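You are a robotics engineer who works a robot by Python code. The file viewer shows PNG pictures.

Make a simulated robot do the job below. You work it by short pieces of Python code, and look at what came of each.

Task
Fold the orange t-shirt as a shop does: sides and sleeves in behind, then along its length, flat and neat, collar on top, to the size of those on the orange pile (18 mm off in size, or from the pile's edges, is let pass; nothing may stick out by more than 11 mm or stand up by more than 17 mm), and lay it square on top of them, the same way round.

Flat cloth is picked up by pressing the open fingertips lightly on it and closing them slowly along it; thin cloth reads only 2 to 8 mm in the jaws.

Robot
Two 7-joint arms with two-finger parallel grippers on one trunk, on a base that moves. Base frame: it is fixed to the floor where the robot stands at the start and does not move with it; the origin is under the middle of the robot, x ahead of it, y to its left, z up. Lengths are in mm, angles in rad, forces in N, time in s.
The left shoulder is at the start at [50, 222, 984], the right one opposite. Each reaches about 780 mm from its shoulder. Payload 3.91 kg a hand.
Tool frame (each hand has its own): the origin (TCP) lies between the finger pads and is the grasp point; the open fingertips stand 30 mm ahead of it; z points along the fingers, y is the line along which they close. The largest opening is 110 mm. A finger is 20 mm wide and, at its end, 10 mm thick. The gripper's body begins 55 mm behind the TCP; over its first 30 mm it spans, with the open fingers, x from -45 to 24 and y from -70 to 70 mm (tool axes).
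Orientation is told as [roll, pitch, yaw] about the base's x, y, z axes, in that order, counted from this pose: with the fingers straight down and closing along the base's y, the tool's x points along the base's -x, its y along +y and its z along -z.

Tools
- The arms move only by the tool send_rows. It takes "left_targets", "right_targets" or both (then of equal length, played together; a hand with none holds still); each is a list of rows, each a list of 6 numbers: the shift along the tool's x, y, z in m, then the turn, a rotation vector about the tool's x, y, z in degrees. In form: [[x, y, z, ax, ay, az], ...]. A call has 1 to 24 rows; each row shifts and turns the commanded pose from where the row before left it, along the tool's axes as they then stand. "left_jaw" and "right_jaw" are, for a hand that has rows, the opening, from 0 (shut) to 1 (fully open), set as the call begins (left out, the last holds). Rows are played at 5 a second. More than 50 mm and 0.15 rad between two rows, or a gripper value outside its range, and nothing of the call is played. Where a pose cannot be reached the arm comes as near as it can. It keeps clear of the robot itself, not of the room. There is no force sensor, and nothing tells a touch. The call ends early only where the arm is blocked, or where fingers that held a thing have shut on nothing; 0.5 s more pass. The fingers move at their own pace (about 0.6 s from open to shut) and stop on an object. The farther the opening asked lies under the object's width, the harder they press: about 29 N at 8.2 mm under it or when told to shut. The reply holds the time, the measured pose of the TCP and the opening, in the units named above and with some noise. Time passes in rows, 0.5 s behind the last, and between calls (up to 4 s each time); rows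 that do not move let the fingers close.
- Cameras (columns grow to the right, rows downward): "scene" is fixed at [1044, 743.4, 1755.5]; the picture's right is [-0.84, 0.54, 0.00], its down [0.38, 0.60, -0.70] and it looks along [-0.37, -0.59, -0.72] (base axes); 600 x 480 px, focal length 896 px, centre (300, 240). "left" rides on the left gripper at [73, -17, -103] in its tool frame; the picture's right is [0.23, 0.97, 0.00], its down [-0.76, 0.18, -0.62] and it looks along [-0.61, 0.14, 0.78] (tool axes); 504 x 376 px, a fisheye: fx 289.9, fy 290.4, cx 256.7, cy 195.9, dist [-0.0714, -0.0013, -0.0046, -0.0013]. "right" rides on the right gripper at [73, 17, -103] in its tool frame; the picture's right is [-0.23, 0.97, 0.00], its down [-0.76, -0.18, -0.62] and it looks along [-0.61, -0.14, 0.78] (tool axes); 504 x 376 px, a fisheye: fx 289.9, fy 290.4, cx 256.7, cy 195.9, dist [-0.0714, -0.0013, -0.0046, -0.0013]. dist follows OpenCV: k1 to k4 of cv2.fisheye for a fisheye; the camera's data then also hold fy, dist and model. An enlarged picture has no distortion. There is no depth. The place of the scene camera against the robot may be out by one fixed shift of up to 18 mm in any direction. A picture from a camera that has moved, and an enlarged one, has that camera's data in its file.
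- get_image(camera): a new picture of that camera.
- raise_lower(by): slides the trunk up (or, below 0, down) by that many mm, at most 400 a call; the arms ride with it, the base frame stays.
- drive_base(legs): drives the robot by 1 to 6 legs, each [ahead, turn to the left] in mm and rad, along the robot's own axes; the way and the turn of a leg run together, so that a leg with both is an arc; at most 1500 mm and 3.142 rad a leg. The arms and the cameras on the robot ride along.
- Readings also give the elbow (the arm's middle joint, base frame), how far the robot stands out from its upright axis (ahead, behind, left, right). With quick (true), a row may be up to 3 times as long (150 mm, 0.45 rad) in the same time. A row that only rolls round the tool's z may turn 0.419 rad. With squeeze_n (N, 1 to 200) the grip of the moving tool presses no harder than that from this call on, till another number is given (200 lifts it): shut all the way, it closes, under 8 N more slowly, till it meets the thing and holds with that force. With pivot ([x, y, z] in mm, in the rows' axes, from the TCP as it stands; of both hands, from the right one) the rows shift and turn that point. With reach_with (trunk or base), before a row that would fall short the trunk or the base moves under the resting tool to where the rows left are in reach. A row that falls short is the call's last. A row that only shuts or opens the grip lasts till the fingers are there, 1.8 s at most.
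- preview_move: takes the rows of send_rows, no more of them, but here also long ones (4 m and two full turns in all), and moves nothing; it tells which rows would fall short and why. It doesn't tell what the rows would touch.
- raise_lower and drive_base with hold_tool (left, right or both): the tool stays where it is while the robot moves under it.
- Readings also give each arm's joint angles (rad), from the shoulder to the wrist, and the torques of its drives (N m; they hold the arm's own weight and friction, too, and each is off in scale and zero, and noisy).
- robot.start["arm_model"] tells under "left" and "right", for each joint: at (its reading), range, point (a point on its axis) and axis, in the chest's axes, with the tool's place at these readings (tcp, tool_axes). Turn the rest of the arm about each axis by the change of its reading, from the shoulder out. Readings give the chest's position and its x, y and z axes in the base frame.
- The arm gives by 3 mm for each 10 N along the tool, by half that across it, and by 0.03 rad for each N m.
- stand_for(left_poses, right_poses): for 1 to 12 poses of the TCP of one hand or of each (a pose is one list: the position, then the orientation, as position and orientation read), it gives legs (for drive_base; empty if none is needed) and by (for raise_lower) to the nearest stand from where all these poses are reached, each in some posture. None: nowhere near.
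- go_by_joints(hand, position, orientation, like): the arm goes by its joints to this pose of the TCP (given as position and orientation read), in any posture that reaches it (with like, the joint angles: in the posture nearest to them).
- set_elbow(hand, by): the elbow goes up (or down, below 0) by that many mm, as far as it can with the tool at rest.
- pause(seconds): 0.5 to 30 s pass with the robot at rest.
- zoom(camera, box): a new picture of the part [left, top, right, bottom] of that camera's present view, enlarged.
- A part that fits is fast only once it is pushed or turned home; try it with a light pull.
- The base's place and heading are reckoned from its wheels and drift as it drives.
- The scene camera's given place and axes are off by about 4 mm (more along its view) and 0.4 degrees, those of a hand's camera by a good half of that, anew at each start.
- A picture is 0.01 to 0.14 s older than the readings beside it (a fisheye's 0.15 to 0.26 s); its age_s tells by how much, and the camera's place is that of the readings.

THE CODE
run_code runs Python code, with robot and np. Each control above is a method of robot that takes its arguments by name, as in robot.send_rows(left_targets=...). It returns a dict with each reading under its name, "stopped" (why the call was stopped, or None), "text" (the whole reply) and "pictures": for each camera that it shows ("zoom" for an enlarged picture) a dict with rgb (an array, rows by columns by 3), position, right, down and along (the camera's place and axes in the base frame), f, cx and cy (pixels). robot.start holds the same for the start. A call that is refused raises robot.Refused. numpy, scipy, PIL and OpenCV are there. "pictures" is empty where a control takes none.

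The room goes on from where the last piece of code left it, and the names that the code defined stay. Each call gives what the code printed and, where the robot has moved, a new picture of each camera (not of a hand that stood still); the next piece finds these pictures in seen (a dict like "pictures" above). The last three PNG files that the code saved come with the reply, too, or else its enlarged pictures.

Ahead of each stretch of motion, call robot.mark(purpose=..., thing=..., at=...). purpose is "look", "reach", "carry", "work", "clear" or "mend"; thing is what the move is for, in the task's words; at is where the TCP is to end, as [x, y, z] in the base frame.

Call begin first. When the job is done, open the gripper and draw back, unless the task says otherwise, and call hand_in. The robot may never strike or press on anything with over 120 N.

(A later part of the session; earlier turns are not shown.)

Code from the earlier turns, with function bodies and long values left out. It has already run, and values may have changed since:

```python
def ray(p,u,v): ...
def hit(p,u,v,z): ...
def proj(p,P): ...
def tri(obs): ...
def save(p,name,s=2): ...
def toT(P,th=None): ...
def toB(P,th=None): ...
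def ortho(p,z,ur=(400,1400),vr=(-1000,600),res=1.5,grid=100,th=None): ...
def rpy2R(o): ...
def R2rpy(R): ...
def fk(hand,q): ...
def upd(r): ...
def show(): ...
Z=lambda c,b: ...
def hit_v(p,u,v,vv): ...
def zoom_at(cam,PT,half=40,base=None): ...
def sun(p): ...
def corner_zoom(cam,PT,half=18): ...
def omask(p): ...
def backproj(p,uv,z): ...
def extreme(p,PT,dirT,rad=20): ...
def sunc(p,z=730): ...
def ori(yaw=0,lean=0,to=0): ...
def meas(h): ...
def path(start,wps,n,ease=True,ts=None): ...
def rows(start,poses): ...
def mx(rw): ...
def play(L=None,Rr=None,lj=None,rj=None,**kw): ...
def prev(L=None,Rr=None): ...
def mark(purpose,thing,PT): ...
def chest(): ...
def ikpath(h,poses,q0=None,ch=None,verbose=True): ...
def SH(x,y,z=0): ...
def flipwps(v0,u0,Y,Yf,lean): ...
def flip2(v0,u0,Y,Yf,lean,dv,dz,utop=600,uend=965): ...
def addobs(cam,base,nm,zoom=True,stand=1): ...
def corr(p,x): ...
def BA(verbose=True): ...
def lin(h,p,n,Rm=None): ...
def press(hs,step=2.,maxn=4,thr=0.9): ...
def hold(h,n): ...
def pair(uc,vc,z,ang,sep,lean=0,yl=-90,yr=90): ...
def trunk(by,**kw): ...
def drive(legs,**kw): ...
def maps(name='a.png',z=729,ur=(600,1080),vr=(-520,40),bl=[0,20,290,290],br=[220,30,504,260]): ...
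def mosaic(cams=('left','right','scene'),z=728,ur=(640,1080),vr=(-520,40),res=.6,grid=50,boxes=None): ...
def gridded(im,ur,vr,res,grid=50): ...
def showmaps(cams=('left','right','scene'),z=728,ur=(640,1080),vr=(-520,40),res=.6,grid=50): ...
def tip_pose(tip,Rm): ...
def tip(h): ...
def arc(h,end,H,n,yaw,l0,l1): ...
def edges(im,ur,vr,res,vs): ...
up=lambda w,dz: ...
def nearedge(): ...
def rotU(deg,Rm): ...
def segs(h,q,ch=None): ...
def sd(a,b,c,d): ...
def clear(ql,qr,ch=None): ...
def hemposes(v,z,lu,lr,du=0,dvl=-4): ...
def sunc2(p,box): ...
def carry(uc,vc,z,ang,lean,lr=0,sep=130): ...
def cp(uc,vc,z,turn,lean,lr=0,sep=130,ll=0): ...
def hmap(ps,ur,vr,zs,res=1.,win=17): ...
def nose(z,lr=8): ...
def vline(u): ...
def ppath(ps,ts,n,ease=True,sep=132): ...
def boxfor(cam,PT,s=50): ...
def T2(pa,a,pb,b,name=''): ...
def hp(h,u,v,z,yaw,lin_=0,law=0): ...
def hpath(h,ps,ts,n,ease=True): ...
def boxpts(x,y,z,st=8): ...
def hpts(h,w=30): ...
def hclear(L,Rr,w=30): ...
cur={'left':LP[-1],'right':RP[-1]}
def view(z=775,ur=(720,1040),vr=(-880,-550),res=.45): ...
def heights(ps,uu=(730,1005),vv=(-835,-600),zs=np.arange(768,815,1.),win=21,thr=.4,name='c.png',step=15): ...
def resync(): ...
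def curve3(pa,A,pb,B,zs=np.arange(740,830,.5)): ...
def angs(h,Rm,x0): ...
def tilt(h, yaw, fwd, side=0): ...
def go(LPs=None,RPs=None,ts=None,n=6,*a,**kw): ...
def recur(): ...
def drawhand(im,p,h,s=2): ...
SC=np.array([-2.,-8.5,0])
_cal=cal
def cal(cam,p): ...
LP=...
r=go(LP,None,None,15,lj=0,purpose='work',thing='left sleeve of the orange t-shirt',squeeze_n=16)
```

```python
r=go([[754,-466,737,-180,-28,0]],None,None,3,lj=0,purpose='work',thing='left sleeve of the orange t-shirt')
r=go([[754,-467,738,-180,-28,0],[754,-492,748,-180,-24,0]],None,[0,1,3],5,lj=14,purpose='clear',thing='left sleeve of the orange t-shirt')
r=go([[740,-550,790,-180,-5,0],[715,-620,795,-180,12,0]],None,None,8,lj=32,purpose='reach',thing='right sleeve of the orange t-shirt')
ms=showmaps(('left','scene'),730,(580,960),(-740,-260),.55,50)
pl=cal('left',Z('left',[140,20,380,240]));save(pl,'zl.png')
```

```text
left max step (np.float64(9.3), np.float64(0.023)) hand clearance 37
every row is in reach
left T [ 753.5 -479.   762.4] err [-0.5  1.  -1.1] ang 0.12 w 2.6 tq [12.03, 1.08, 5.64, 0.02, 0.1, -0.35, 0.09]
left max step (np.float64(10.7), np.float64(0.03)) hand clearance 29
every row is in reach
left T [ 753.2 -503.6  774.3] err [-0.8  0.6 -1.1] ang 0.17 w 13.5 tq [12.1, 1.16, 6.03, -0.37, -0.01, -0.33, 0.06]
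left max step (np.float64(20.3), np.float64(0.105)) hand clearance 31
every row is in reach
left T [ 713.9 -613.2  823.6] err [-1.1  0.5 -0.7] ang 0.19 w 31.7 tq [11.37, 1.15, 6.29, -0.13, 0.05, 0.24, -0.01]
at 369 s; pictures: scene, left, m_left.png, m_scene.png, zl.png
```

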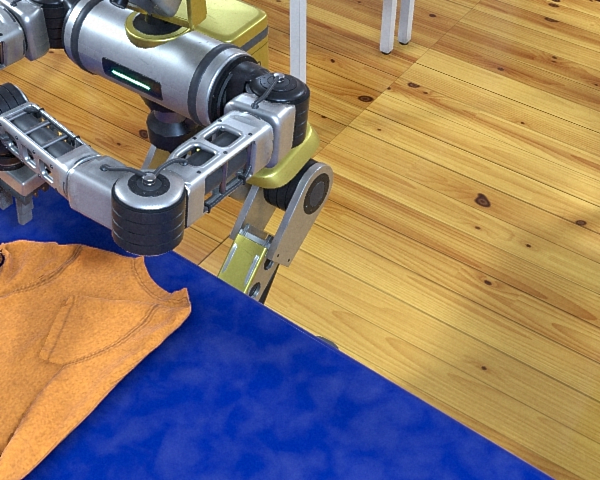

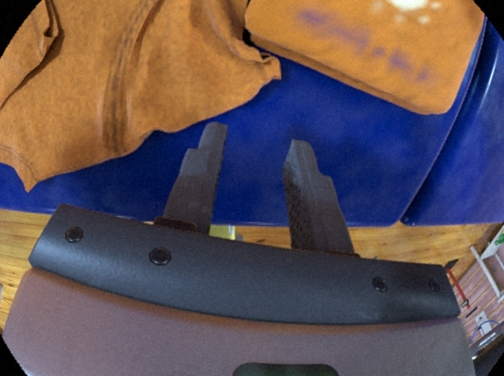

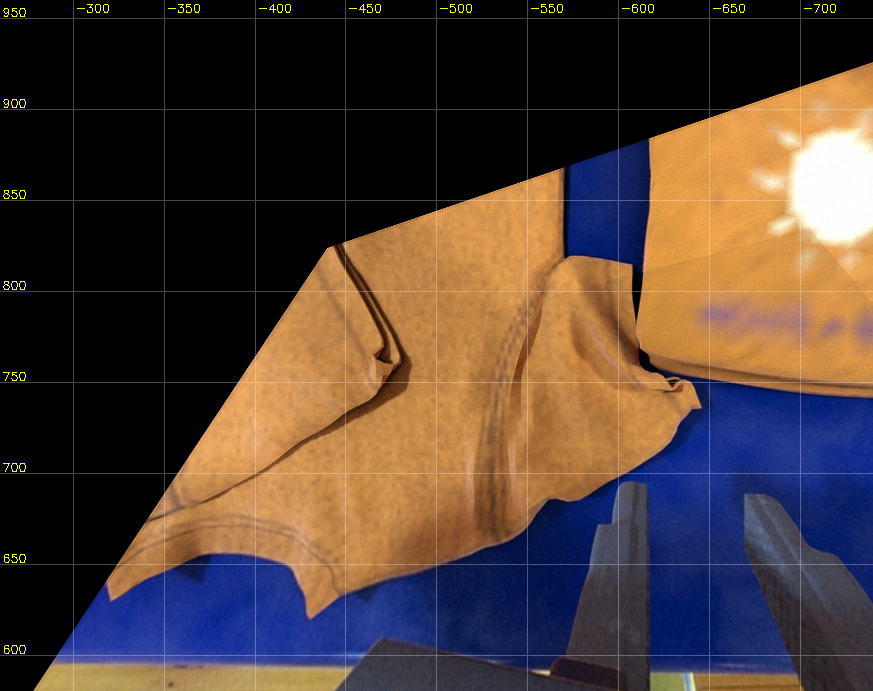

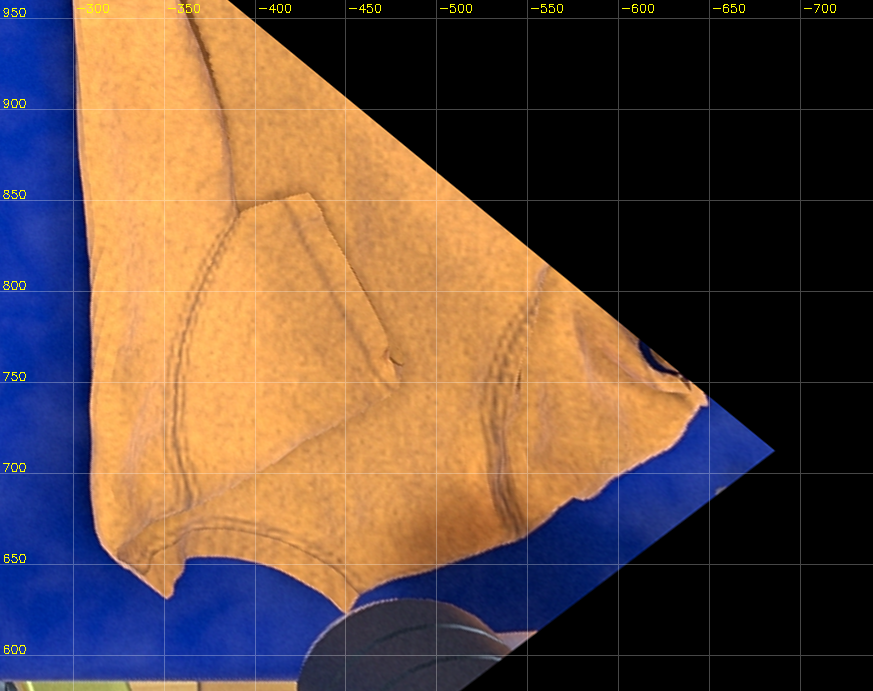

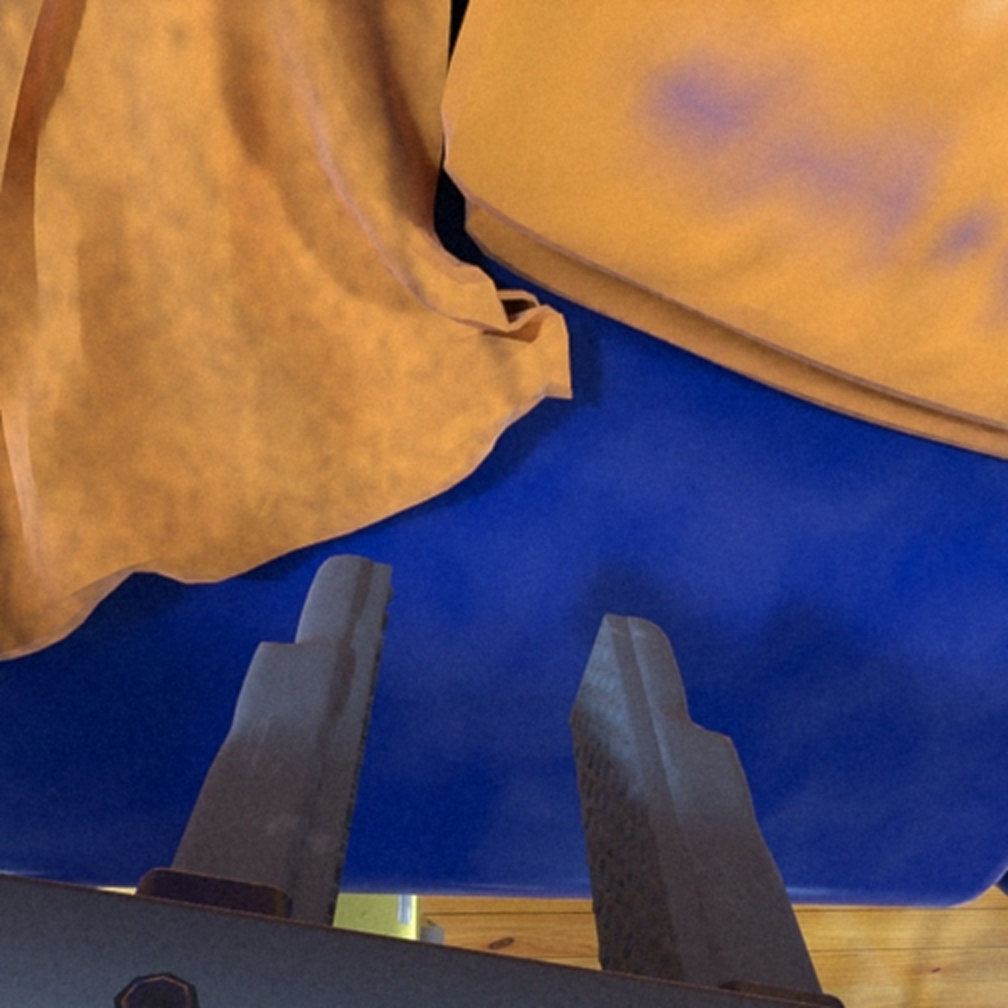

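```python
r=go([[729,-629,752,-180,3,0],[733,-631,726.3,-180,0,0]],None,[0,2,3.2],7,lj=34,purpose='reach',thing='right sleeve of the orange t-shirt')
if r and not r['stopped']:
    r=go([[733,-618,726.3,-180,0,0],[733,-618,726.3,-180,0,0]],None,[0,5,8],8,lj=0,purpose='work',thing='right sleeve of the orange t-shirt',ease=False,squeeze_n=7)
save(cal('left',Z('left',[150,20,370,240])),'zl.png')
```

```text
left max step (np.float64(13.8), np.float64(0.045)) hand clearance 54
every row is in reach
left T [ 732.  -629.7  755.6] err [-1.   1.3 -0.7] ang 0.2 w 34.6 tq [11.64, 0.89, 6.3, 0.02, 0.03, 0.06, 0.05]
left max step (np.float64(4.1), np.float64(0.0)) hand clearance 53
every row is in reach
left T [ 732.  -616.8  756.1] err [-1.   1.2 -0.2] ang 0.3 w 2.6 tq [12.15, 0.47, 6.18, -0.35, 0.05, -0.02, -0.03]
at 373 s; pictures: scene, left, zl.png
```

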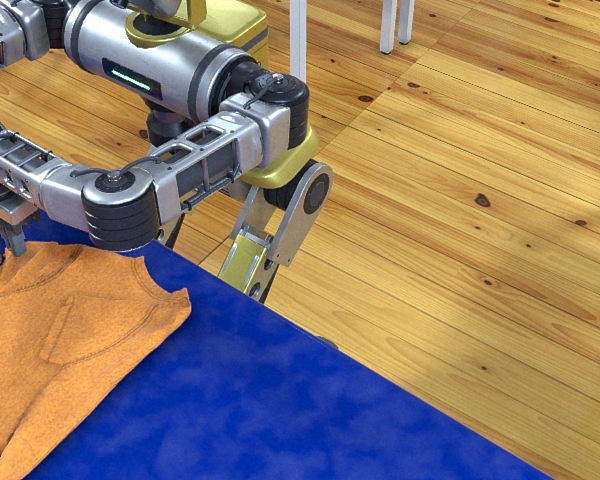

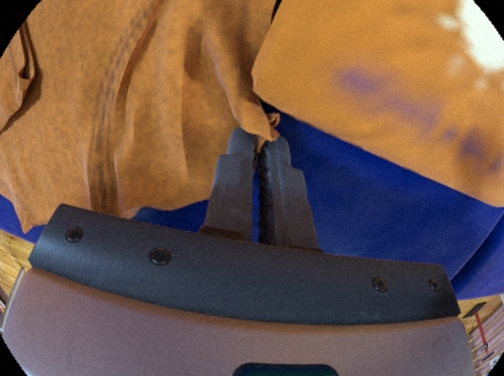

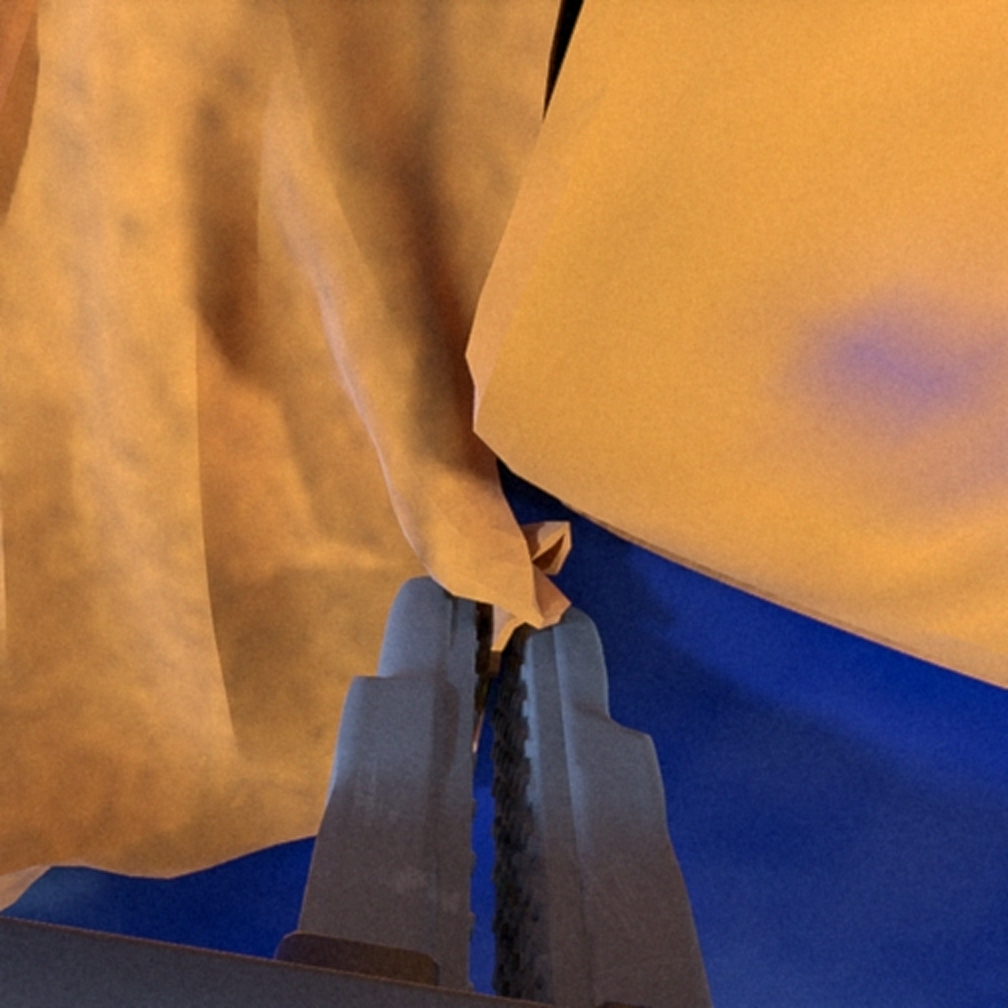

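```python
aR=tilt('right',195,50);print(np.round(aR,1))
LP=[];RP=[];a0=np.array(cur['right'][3:])
for th in (30,60,90,120,150,180):
    c,s=np.cos(np.radians(th)),np.sin(np.radians(th));f=th/180
    LP.append([733+7*f,-489-129*c,726.3+14*f+92*s,-180,22*f*f,0])
    RP.append([1092,-497.5-73.5*c,737+7*f+46*s]+list(a0+(np.array(aR)-a0)*min(1,f*1.3)))
L=hpath('left',[cur['left']]+LP,list(range(7)),16);Rr=hpath('right',[cur['right']]+RP,list(range(7)),16)
ol=ikpath('left',L,verbose=False);orr=ikpath('right',Rr,verbose=False)
print([clear(a[0],b[0]) for a,b in zip(ol,orr)][::3],np.round(orr[-1][0],2),orr[-1][1])
r=go(LP,RP,None,16,lj=0,rj=0,purpose='work',thing='right side and sleeve of the orange t-shirt',squeeze_n=16)
ms=showmaps(('left','scene'),731,(580,1000),(-640,-240),.55,50)
view(731,(900,1160),(-600,-200),.5)
```

```text
[189.8  11.4  49. ]
[[346, 137, 136], [361, 155, 147], [408, 199, 175], [440, 242, 209], [431, 265, 232], [427, 274, 243]] [ 1.48 -0.21 -1.73  0.66  0.93 -0.78 -2.16] 0.008068533772234081
left max step (np.float64(34.8), np.float64(0.042)) right max step (np.float64(18.9), np.float64(0.028)) hand clearance 35
every row is in reach
left T [ 739.3 -347.   767.3] err [-0.7  1.8 -0.8] ang 0.18 w 2.6 tq [8.59, 0.23, 6.39, 0.65, 0.22, 0.23, 0.07]
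right T [1069.1 -430.2  763.3] err [-0.7 -0.2  0. ] ang 0.26 w 2.3 tq [14.31, -0.17, 5.0, -1.44, -0.67, 0.38, -0.02]
at 377 s; pictures: scene, right, left, m_left.png, m_scene.png, c.png
```

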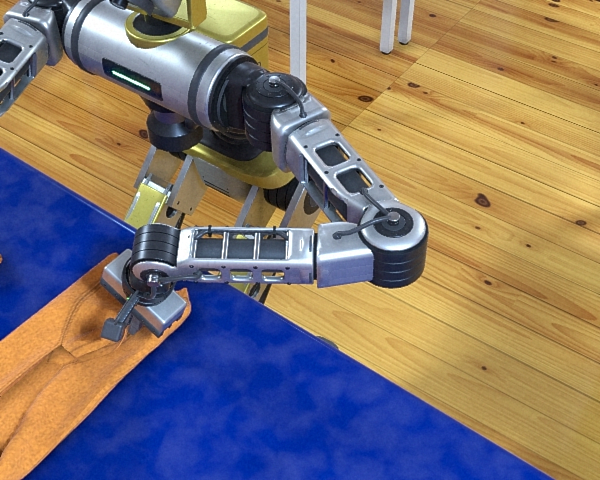

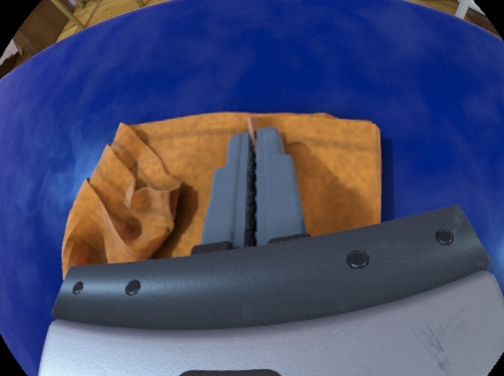

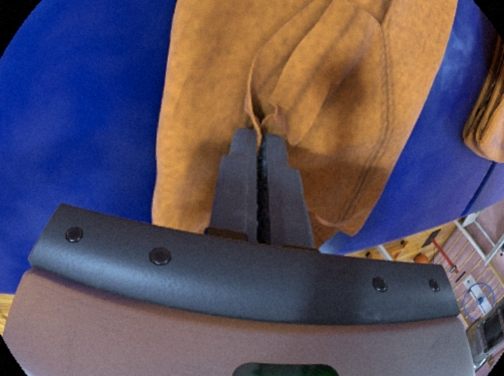

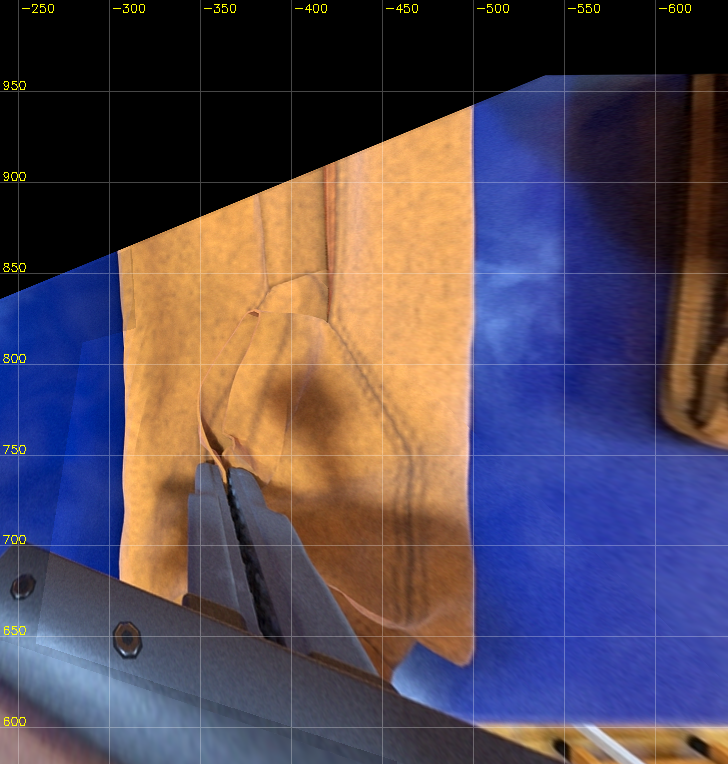

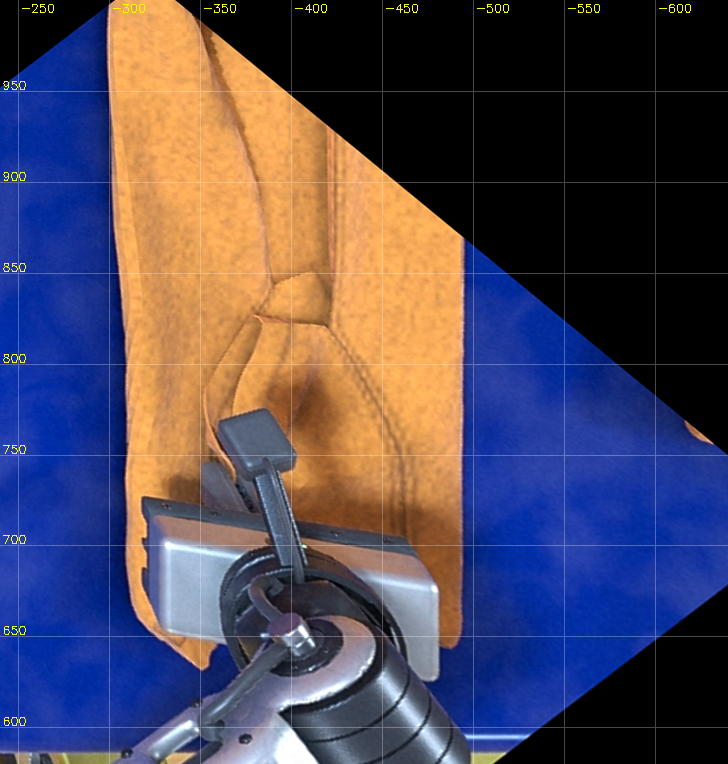

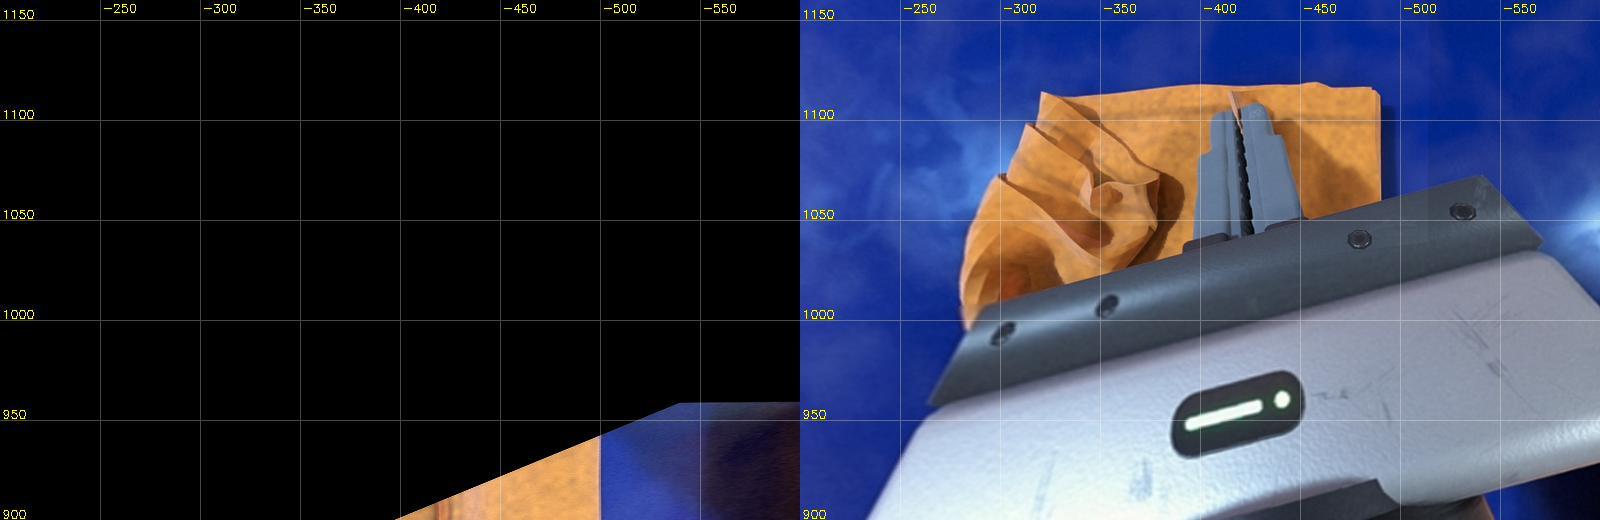

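```python
r=go([[734,-366,741,-180,24,0]],[[1093,-435,742]+aR],None,3,lj=0,rj=0,purpose='work',thing='right side and sleeve of the orange t-shirt')
r=go([[734,-365,742,-180,24,0],[734,-338,752,-180,20,0]],[[1093,-434,742.5]+aR,[1090,-410,745]+aR],[0,1,3],5,lj=14,rj=13,purpose='clear',thing='right side and sleeve of the orange t-shirt')
r=go([[800,-320,800,-180,10,12],[1030,-335,800,-180,2,35]],[[1070,-430,790,187,14,45],[1040,-530,800,180,25,35]],[0,1,2.4],10,lj=30,rj=13,purpose='reach',thing='left hem corner of the orange t-shirt')
ms=showmaps(('scene',),731,(580,1000),(-640,-240),.55,50)
view(735,(920,1160),(-540,-240),.38)
pl=cal('left',Z('left',[140,10,380,230]));save(pl,'zl.png')
```

```text
left max step (np.float64(3.4), np.float64(0.015)) right max step (np.float64(4.9), np.float64(0.0)) hand clearance 94
every row is in reach
left T [ 733.8 -353.   768. ] err [-0.2  0.8 -0.4] ang 0.18 w 2.6 tq [8.0, 0.2, 5.83, 0.75, 0.33, 0.21, 0.02]
right T [1069.8 -441.1  760.9] err [-1.1 -0.1 -0.4] ang 0.26 w 2.3 tq [14.29, -0.32, 5.13, -2.05, -0.69, 0.35, -0.07]
left max step (np.float64(11.5), np.float64(0.03)) right max step (np.float64(10.3), np.float64(0.0)) hand clearance 97
every row is in reach
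left T [ 733.6 -326.9  780.1] err [-0.4  0.9 -0.1] ang 0.06 w 13.9 tq [8.46, -0.18, 5.48, 0.19, 0.17, 0.2, 0.06]
right T [1066.4 -416.   764. ] err [-1.4 -0.  -0.3] ang 0.1 w 13.2 tq [14.61, 0.04, 4.19, -1.22, -0.75, 0.48, 0.05]
left max step (np.float64(46.7), np.float64(0.092)) right max step (np.float64(23.5), np.float64(0.066)) hand clearance 77
every row is in reach
left T [1012.2 -333.4  824.9] err [-0.6  0.6  0.3] ang 0.27 w 29.7 tq [14.19, 0.07, 6.18, 0.47, -0.4, 0.5, 0.05]
right T [1023.2 -543.   822.6] err [-1.2 -0.3  0.3] ang 0.2 w 13.2 tq [14.17, 0.45, 8.75, -0.63, -0.29, 0.64, -0.03]
at 387 s; pictures: scene, right, left, m_scene.png, c.png, zl.png
```

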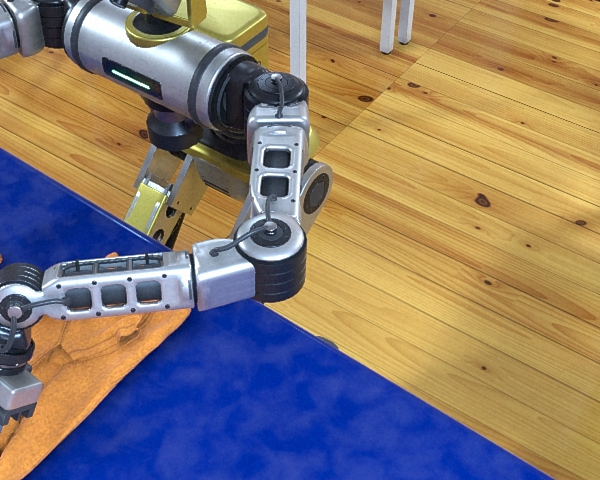

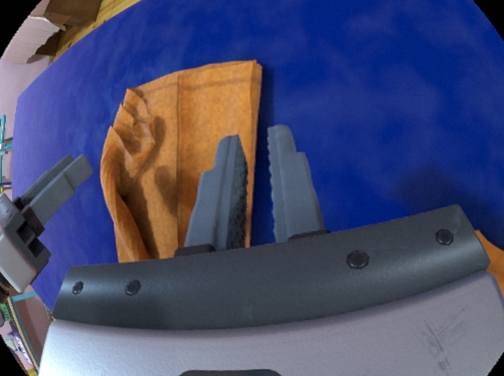

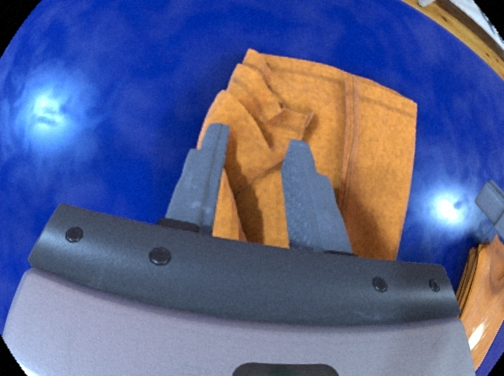

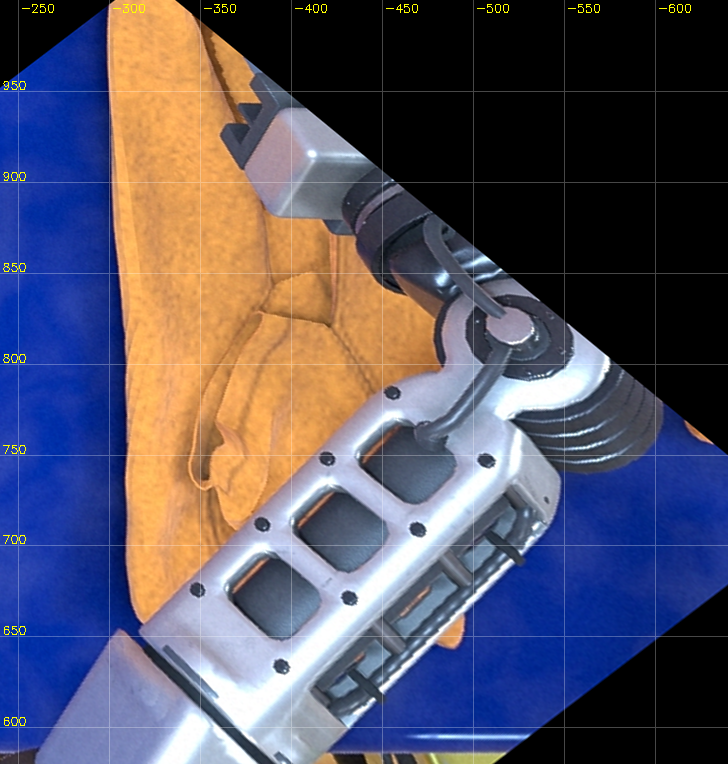

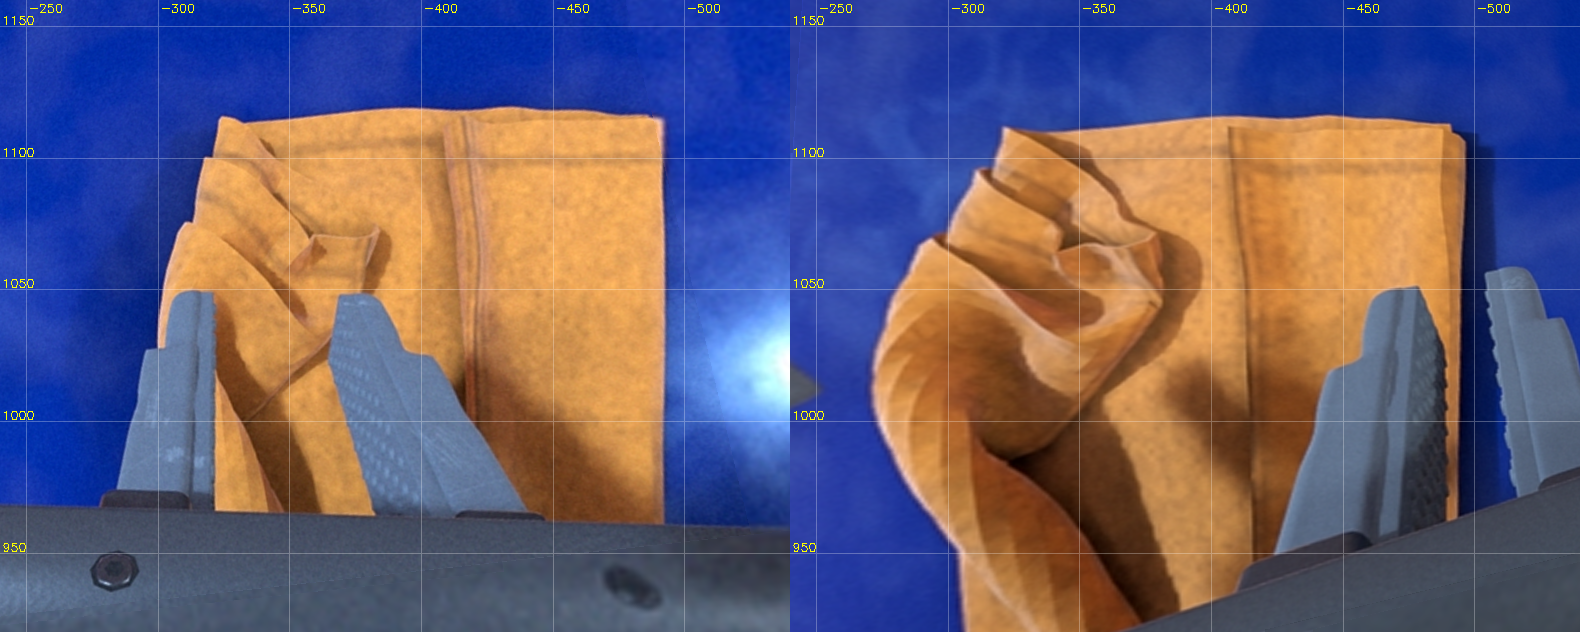

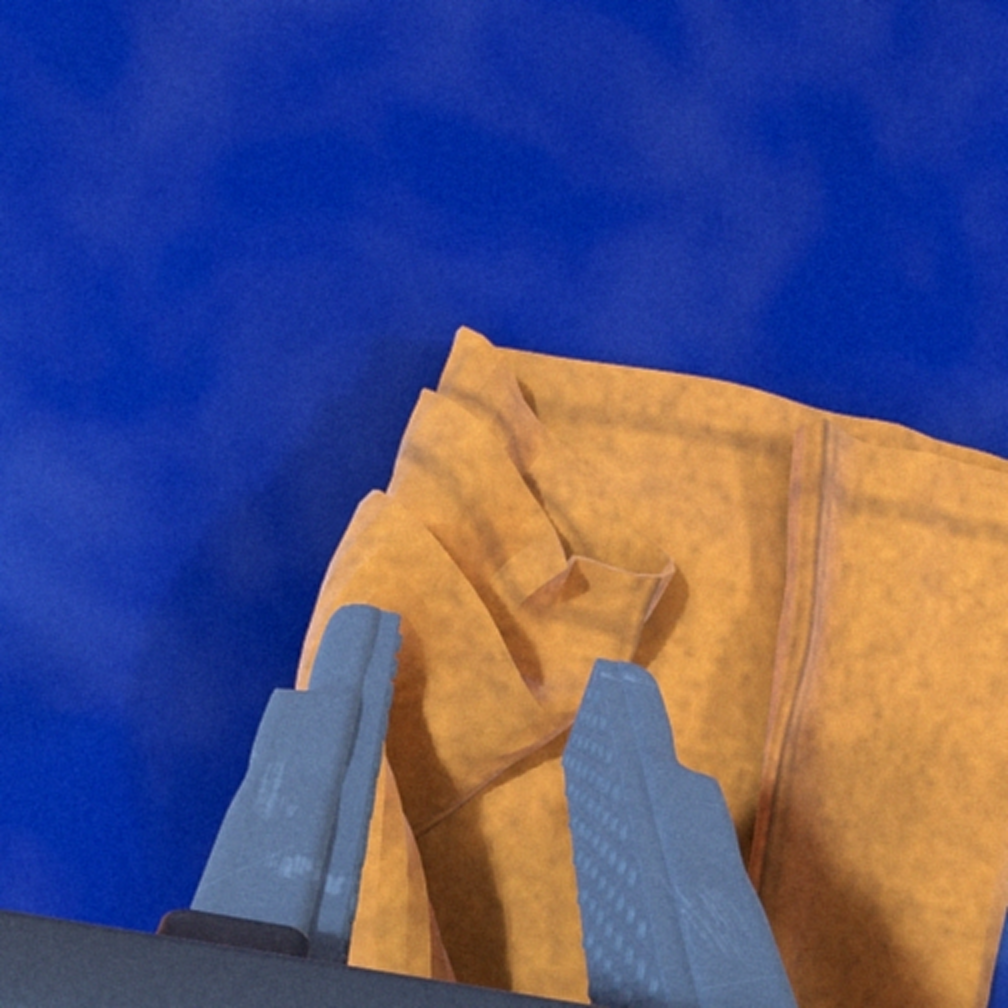

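```python
r=go([[1046,-368,765,-180,0,38],[1057,-375,737.5,-180,0,38]],None,[0,1.6,3],6,lj=30,purpose='reach',thing='left hem corner of the orange t-shirt')
if r and not r['stopped']:
    r=go([[1057,-368,737.5,-180,0,38],[1057,-368,737.5,-180,0,38]],None,[0,5,8],8,lj=0,purpose='work',thing='left hem corner of the orange t-shirt',ease=False,squeeze_n=7)
save(cal('left',Z('left',[150,20,370,240])),'zl.png')
save(cal('right',Z('right',[70,50,250,230])),'zr.png')
```

```text
left max step (np.float64(18.6), np.float64(0.027)) hand clearance 60
every row is in reach
left T [1037.1 -374.5  760.9] err [-1.4  0.5 -0.2] ang 0.17 w 29.7 tq [15.42, 0.03, 6.3, 0.22, -0.38, 0.3, 0.02]
left max step (np.float64(2.2), np.float64(0.0)) hand clearance 68
every row is in reach
left T [1037.9 -367.3  760.7] err [-0.6  0.7 -0.4] ang 0.12 w 2.0 tq [14.82, 0.4, 6.1, 0.95, -0.48, 0.41, 0.04]
at 390 s; pictures: scene, left, zl.png, zr.png
```

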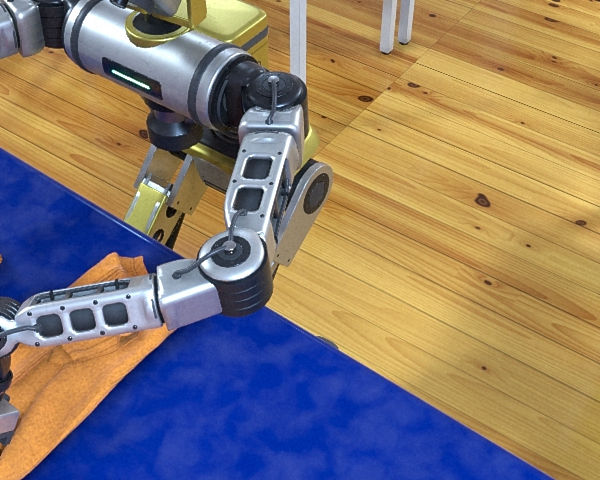

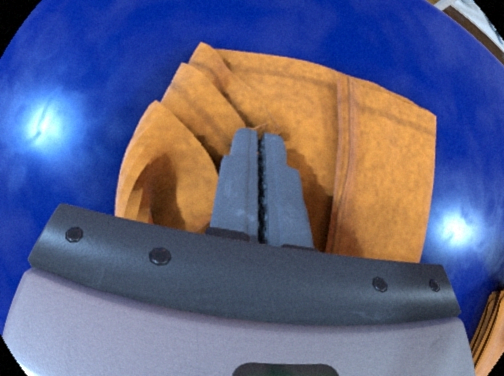

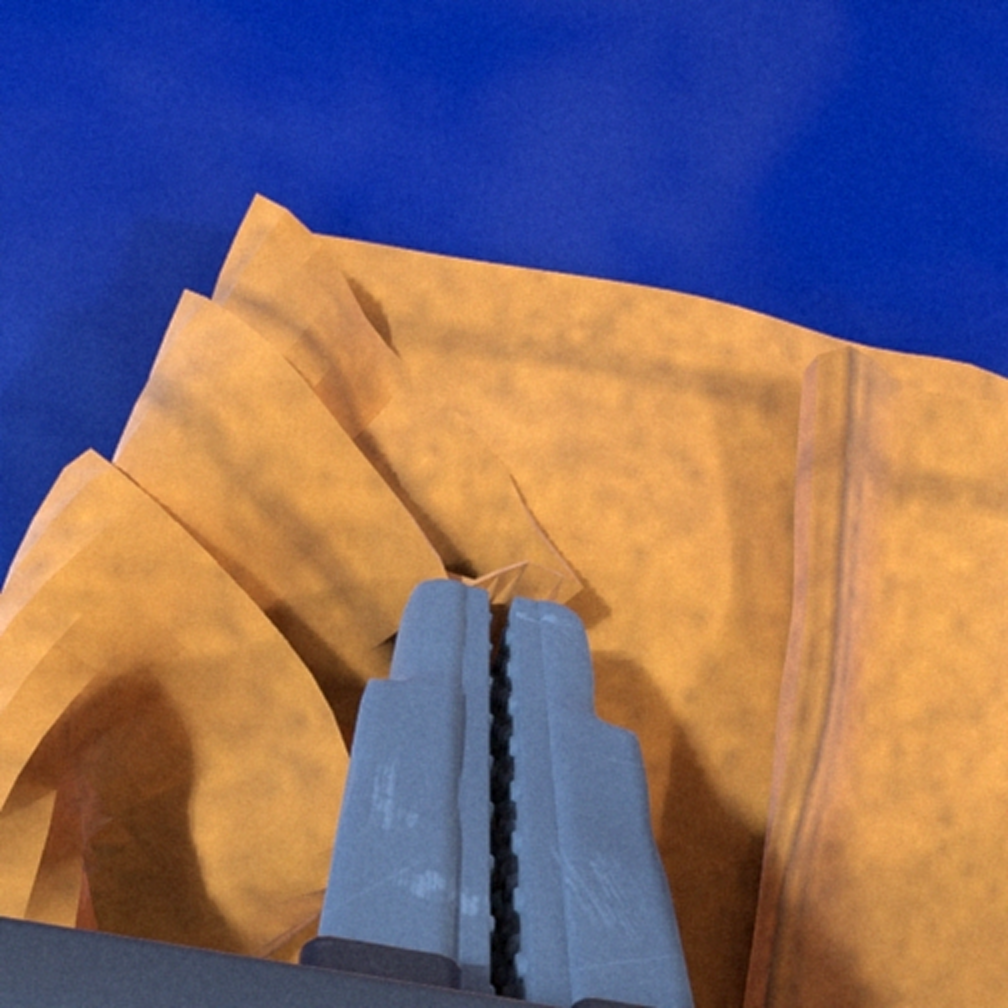

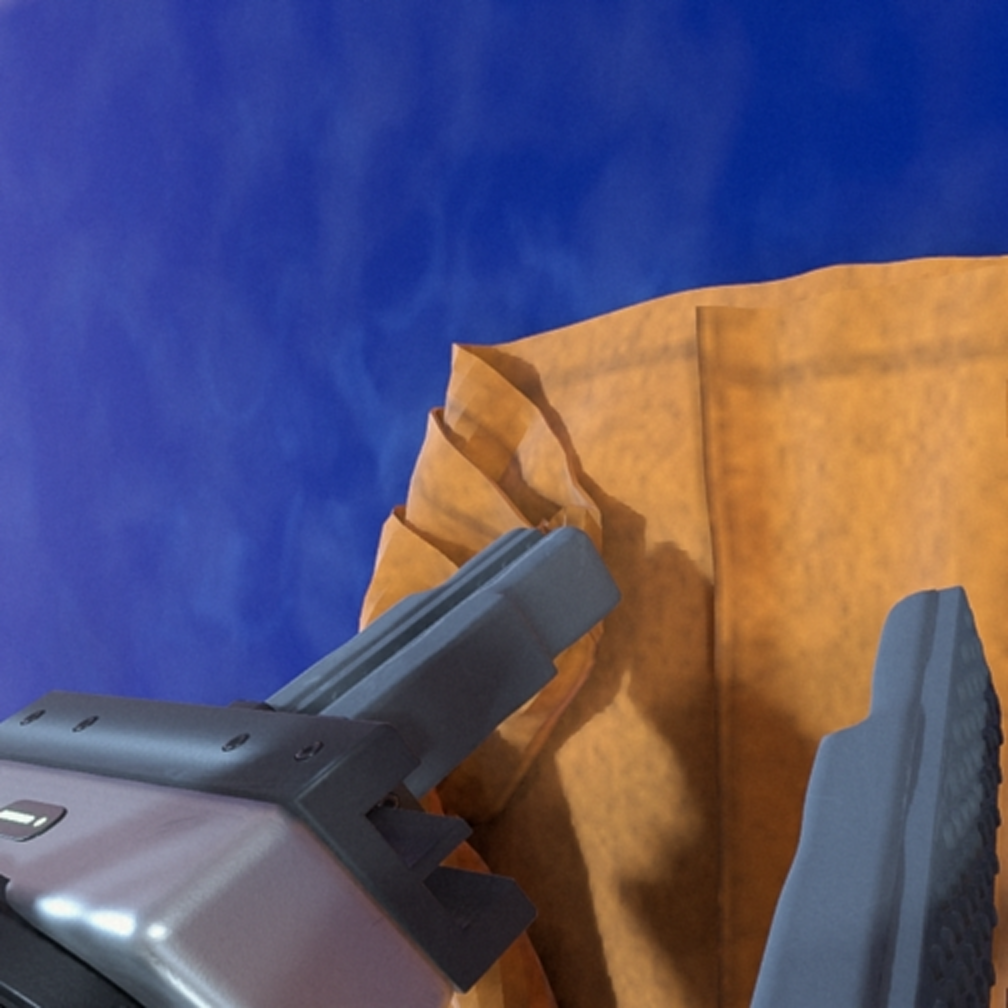

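```python
r=go([[1066,-367,748,-180,0,39],[1088,-366,748,-180,0,41],[1099,-366,742,-180,0,42]],None,None,7,lj=0,purpose='work',thing='left side of the orange t-shirt',squeeze_n=14)
ms=showmaps(('scene',),731,(580,1000),(-640,-240),.55,50)
view(735,(920,1160),(-540,-240),.38)
```

```text
left max step (np.float64(13.7), np.float64(0.022)) hand clearance 73
every row is in reach
left T [1078.1 -365.3  764.1] err [-0.8  0.7 -0.2] ang 0.18 w 2.0 tq [16.31, -0.06, 5.77, 0.75, -0.48, 0.42, 0.07]
at 392 s; pictures: scene, left, m_scene.png, c.png
```

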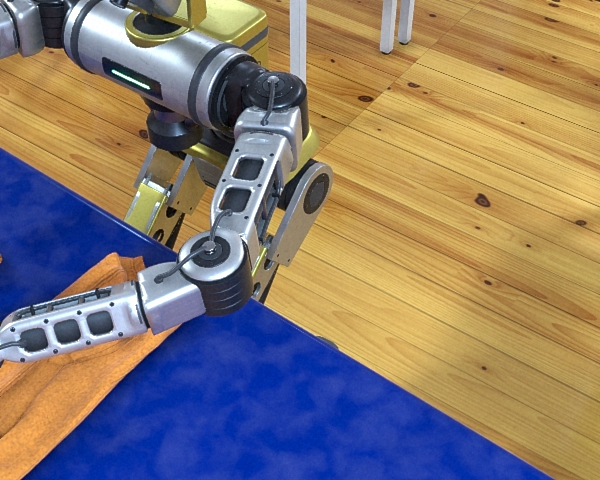

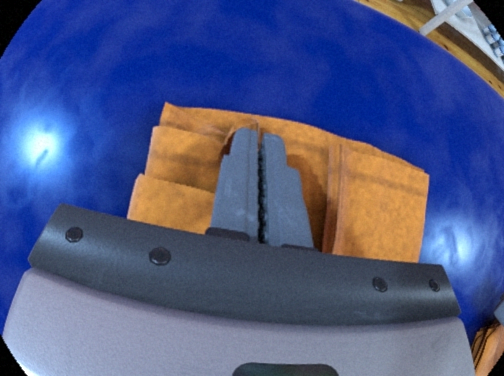

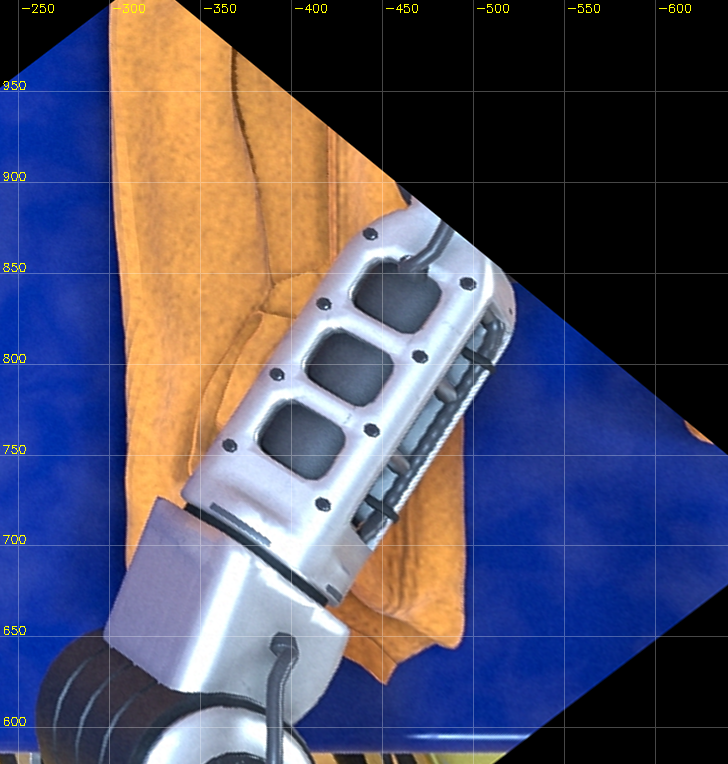

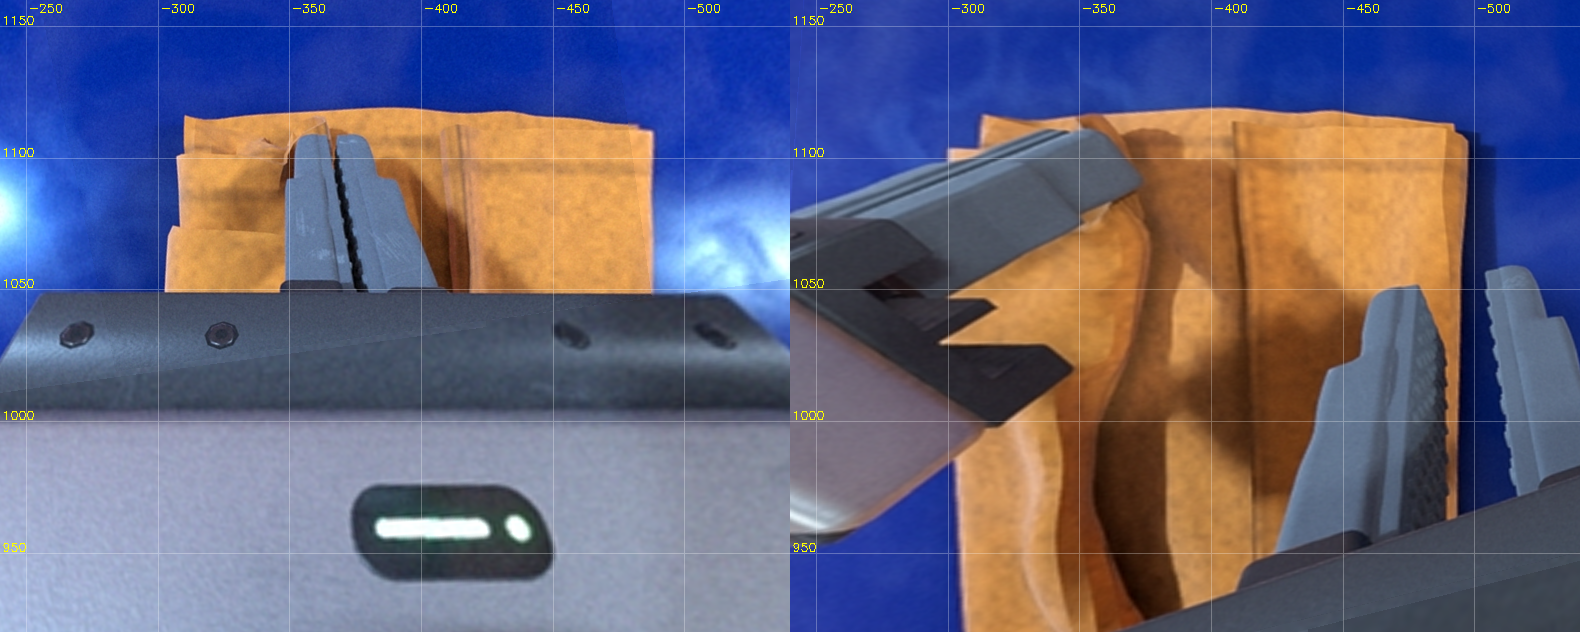

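```python
r=go([[1107,-366,740,-180,0,42]],None,None,3,lj=0,purpose='work',thing='left side of the orange t-shirt')
r=go([[1107,-366,740.5,-180,0,42],[1106,-386,741.5,-180,0,42],[1085,-370,775,-180,2,40],[1060,-305,800,-180,6,36]],None,[0,1,3,5,7],10,lj=13,purpose='clear',thing='left side of the orange t-shirt')
ms=showmaps(('scene',),731,(580,1000),(-640,-240),.55,50)
view(735,(920,1160),(-540,-240),.38)
save(cal('left',Z('left',[190,40,430,260])),'zl.png')
```

```text
left max step (np.float64(3.6), np.float64(0.0)) hand clearance 77
every row is in reach
left T [1085.7 -365.2  761.4] err [-1.2  0.8 -0.9] ang 0.2 w 2.0 tq [16.05, -0.22, 5.94, 0.41, -0.36, 0.52, 0.04]
left max step (np.float64(25.4), np.float64(0.034)) hand clearance 57
every row is in reach
left T [1041.9 -301.2  823.6] err [-0.6  0.7 -0.5] ang 0.08 w 12.9 tq [15.28, -0.21, 5.93, 0.3, -0.28, 0.39, 0.05]
at 396 s; pictures: scene, left, m_scene.png, c.png, zl.png
```

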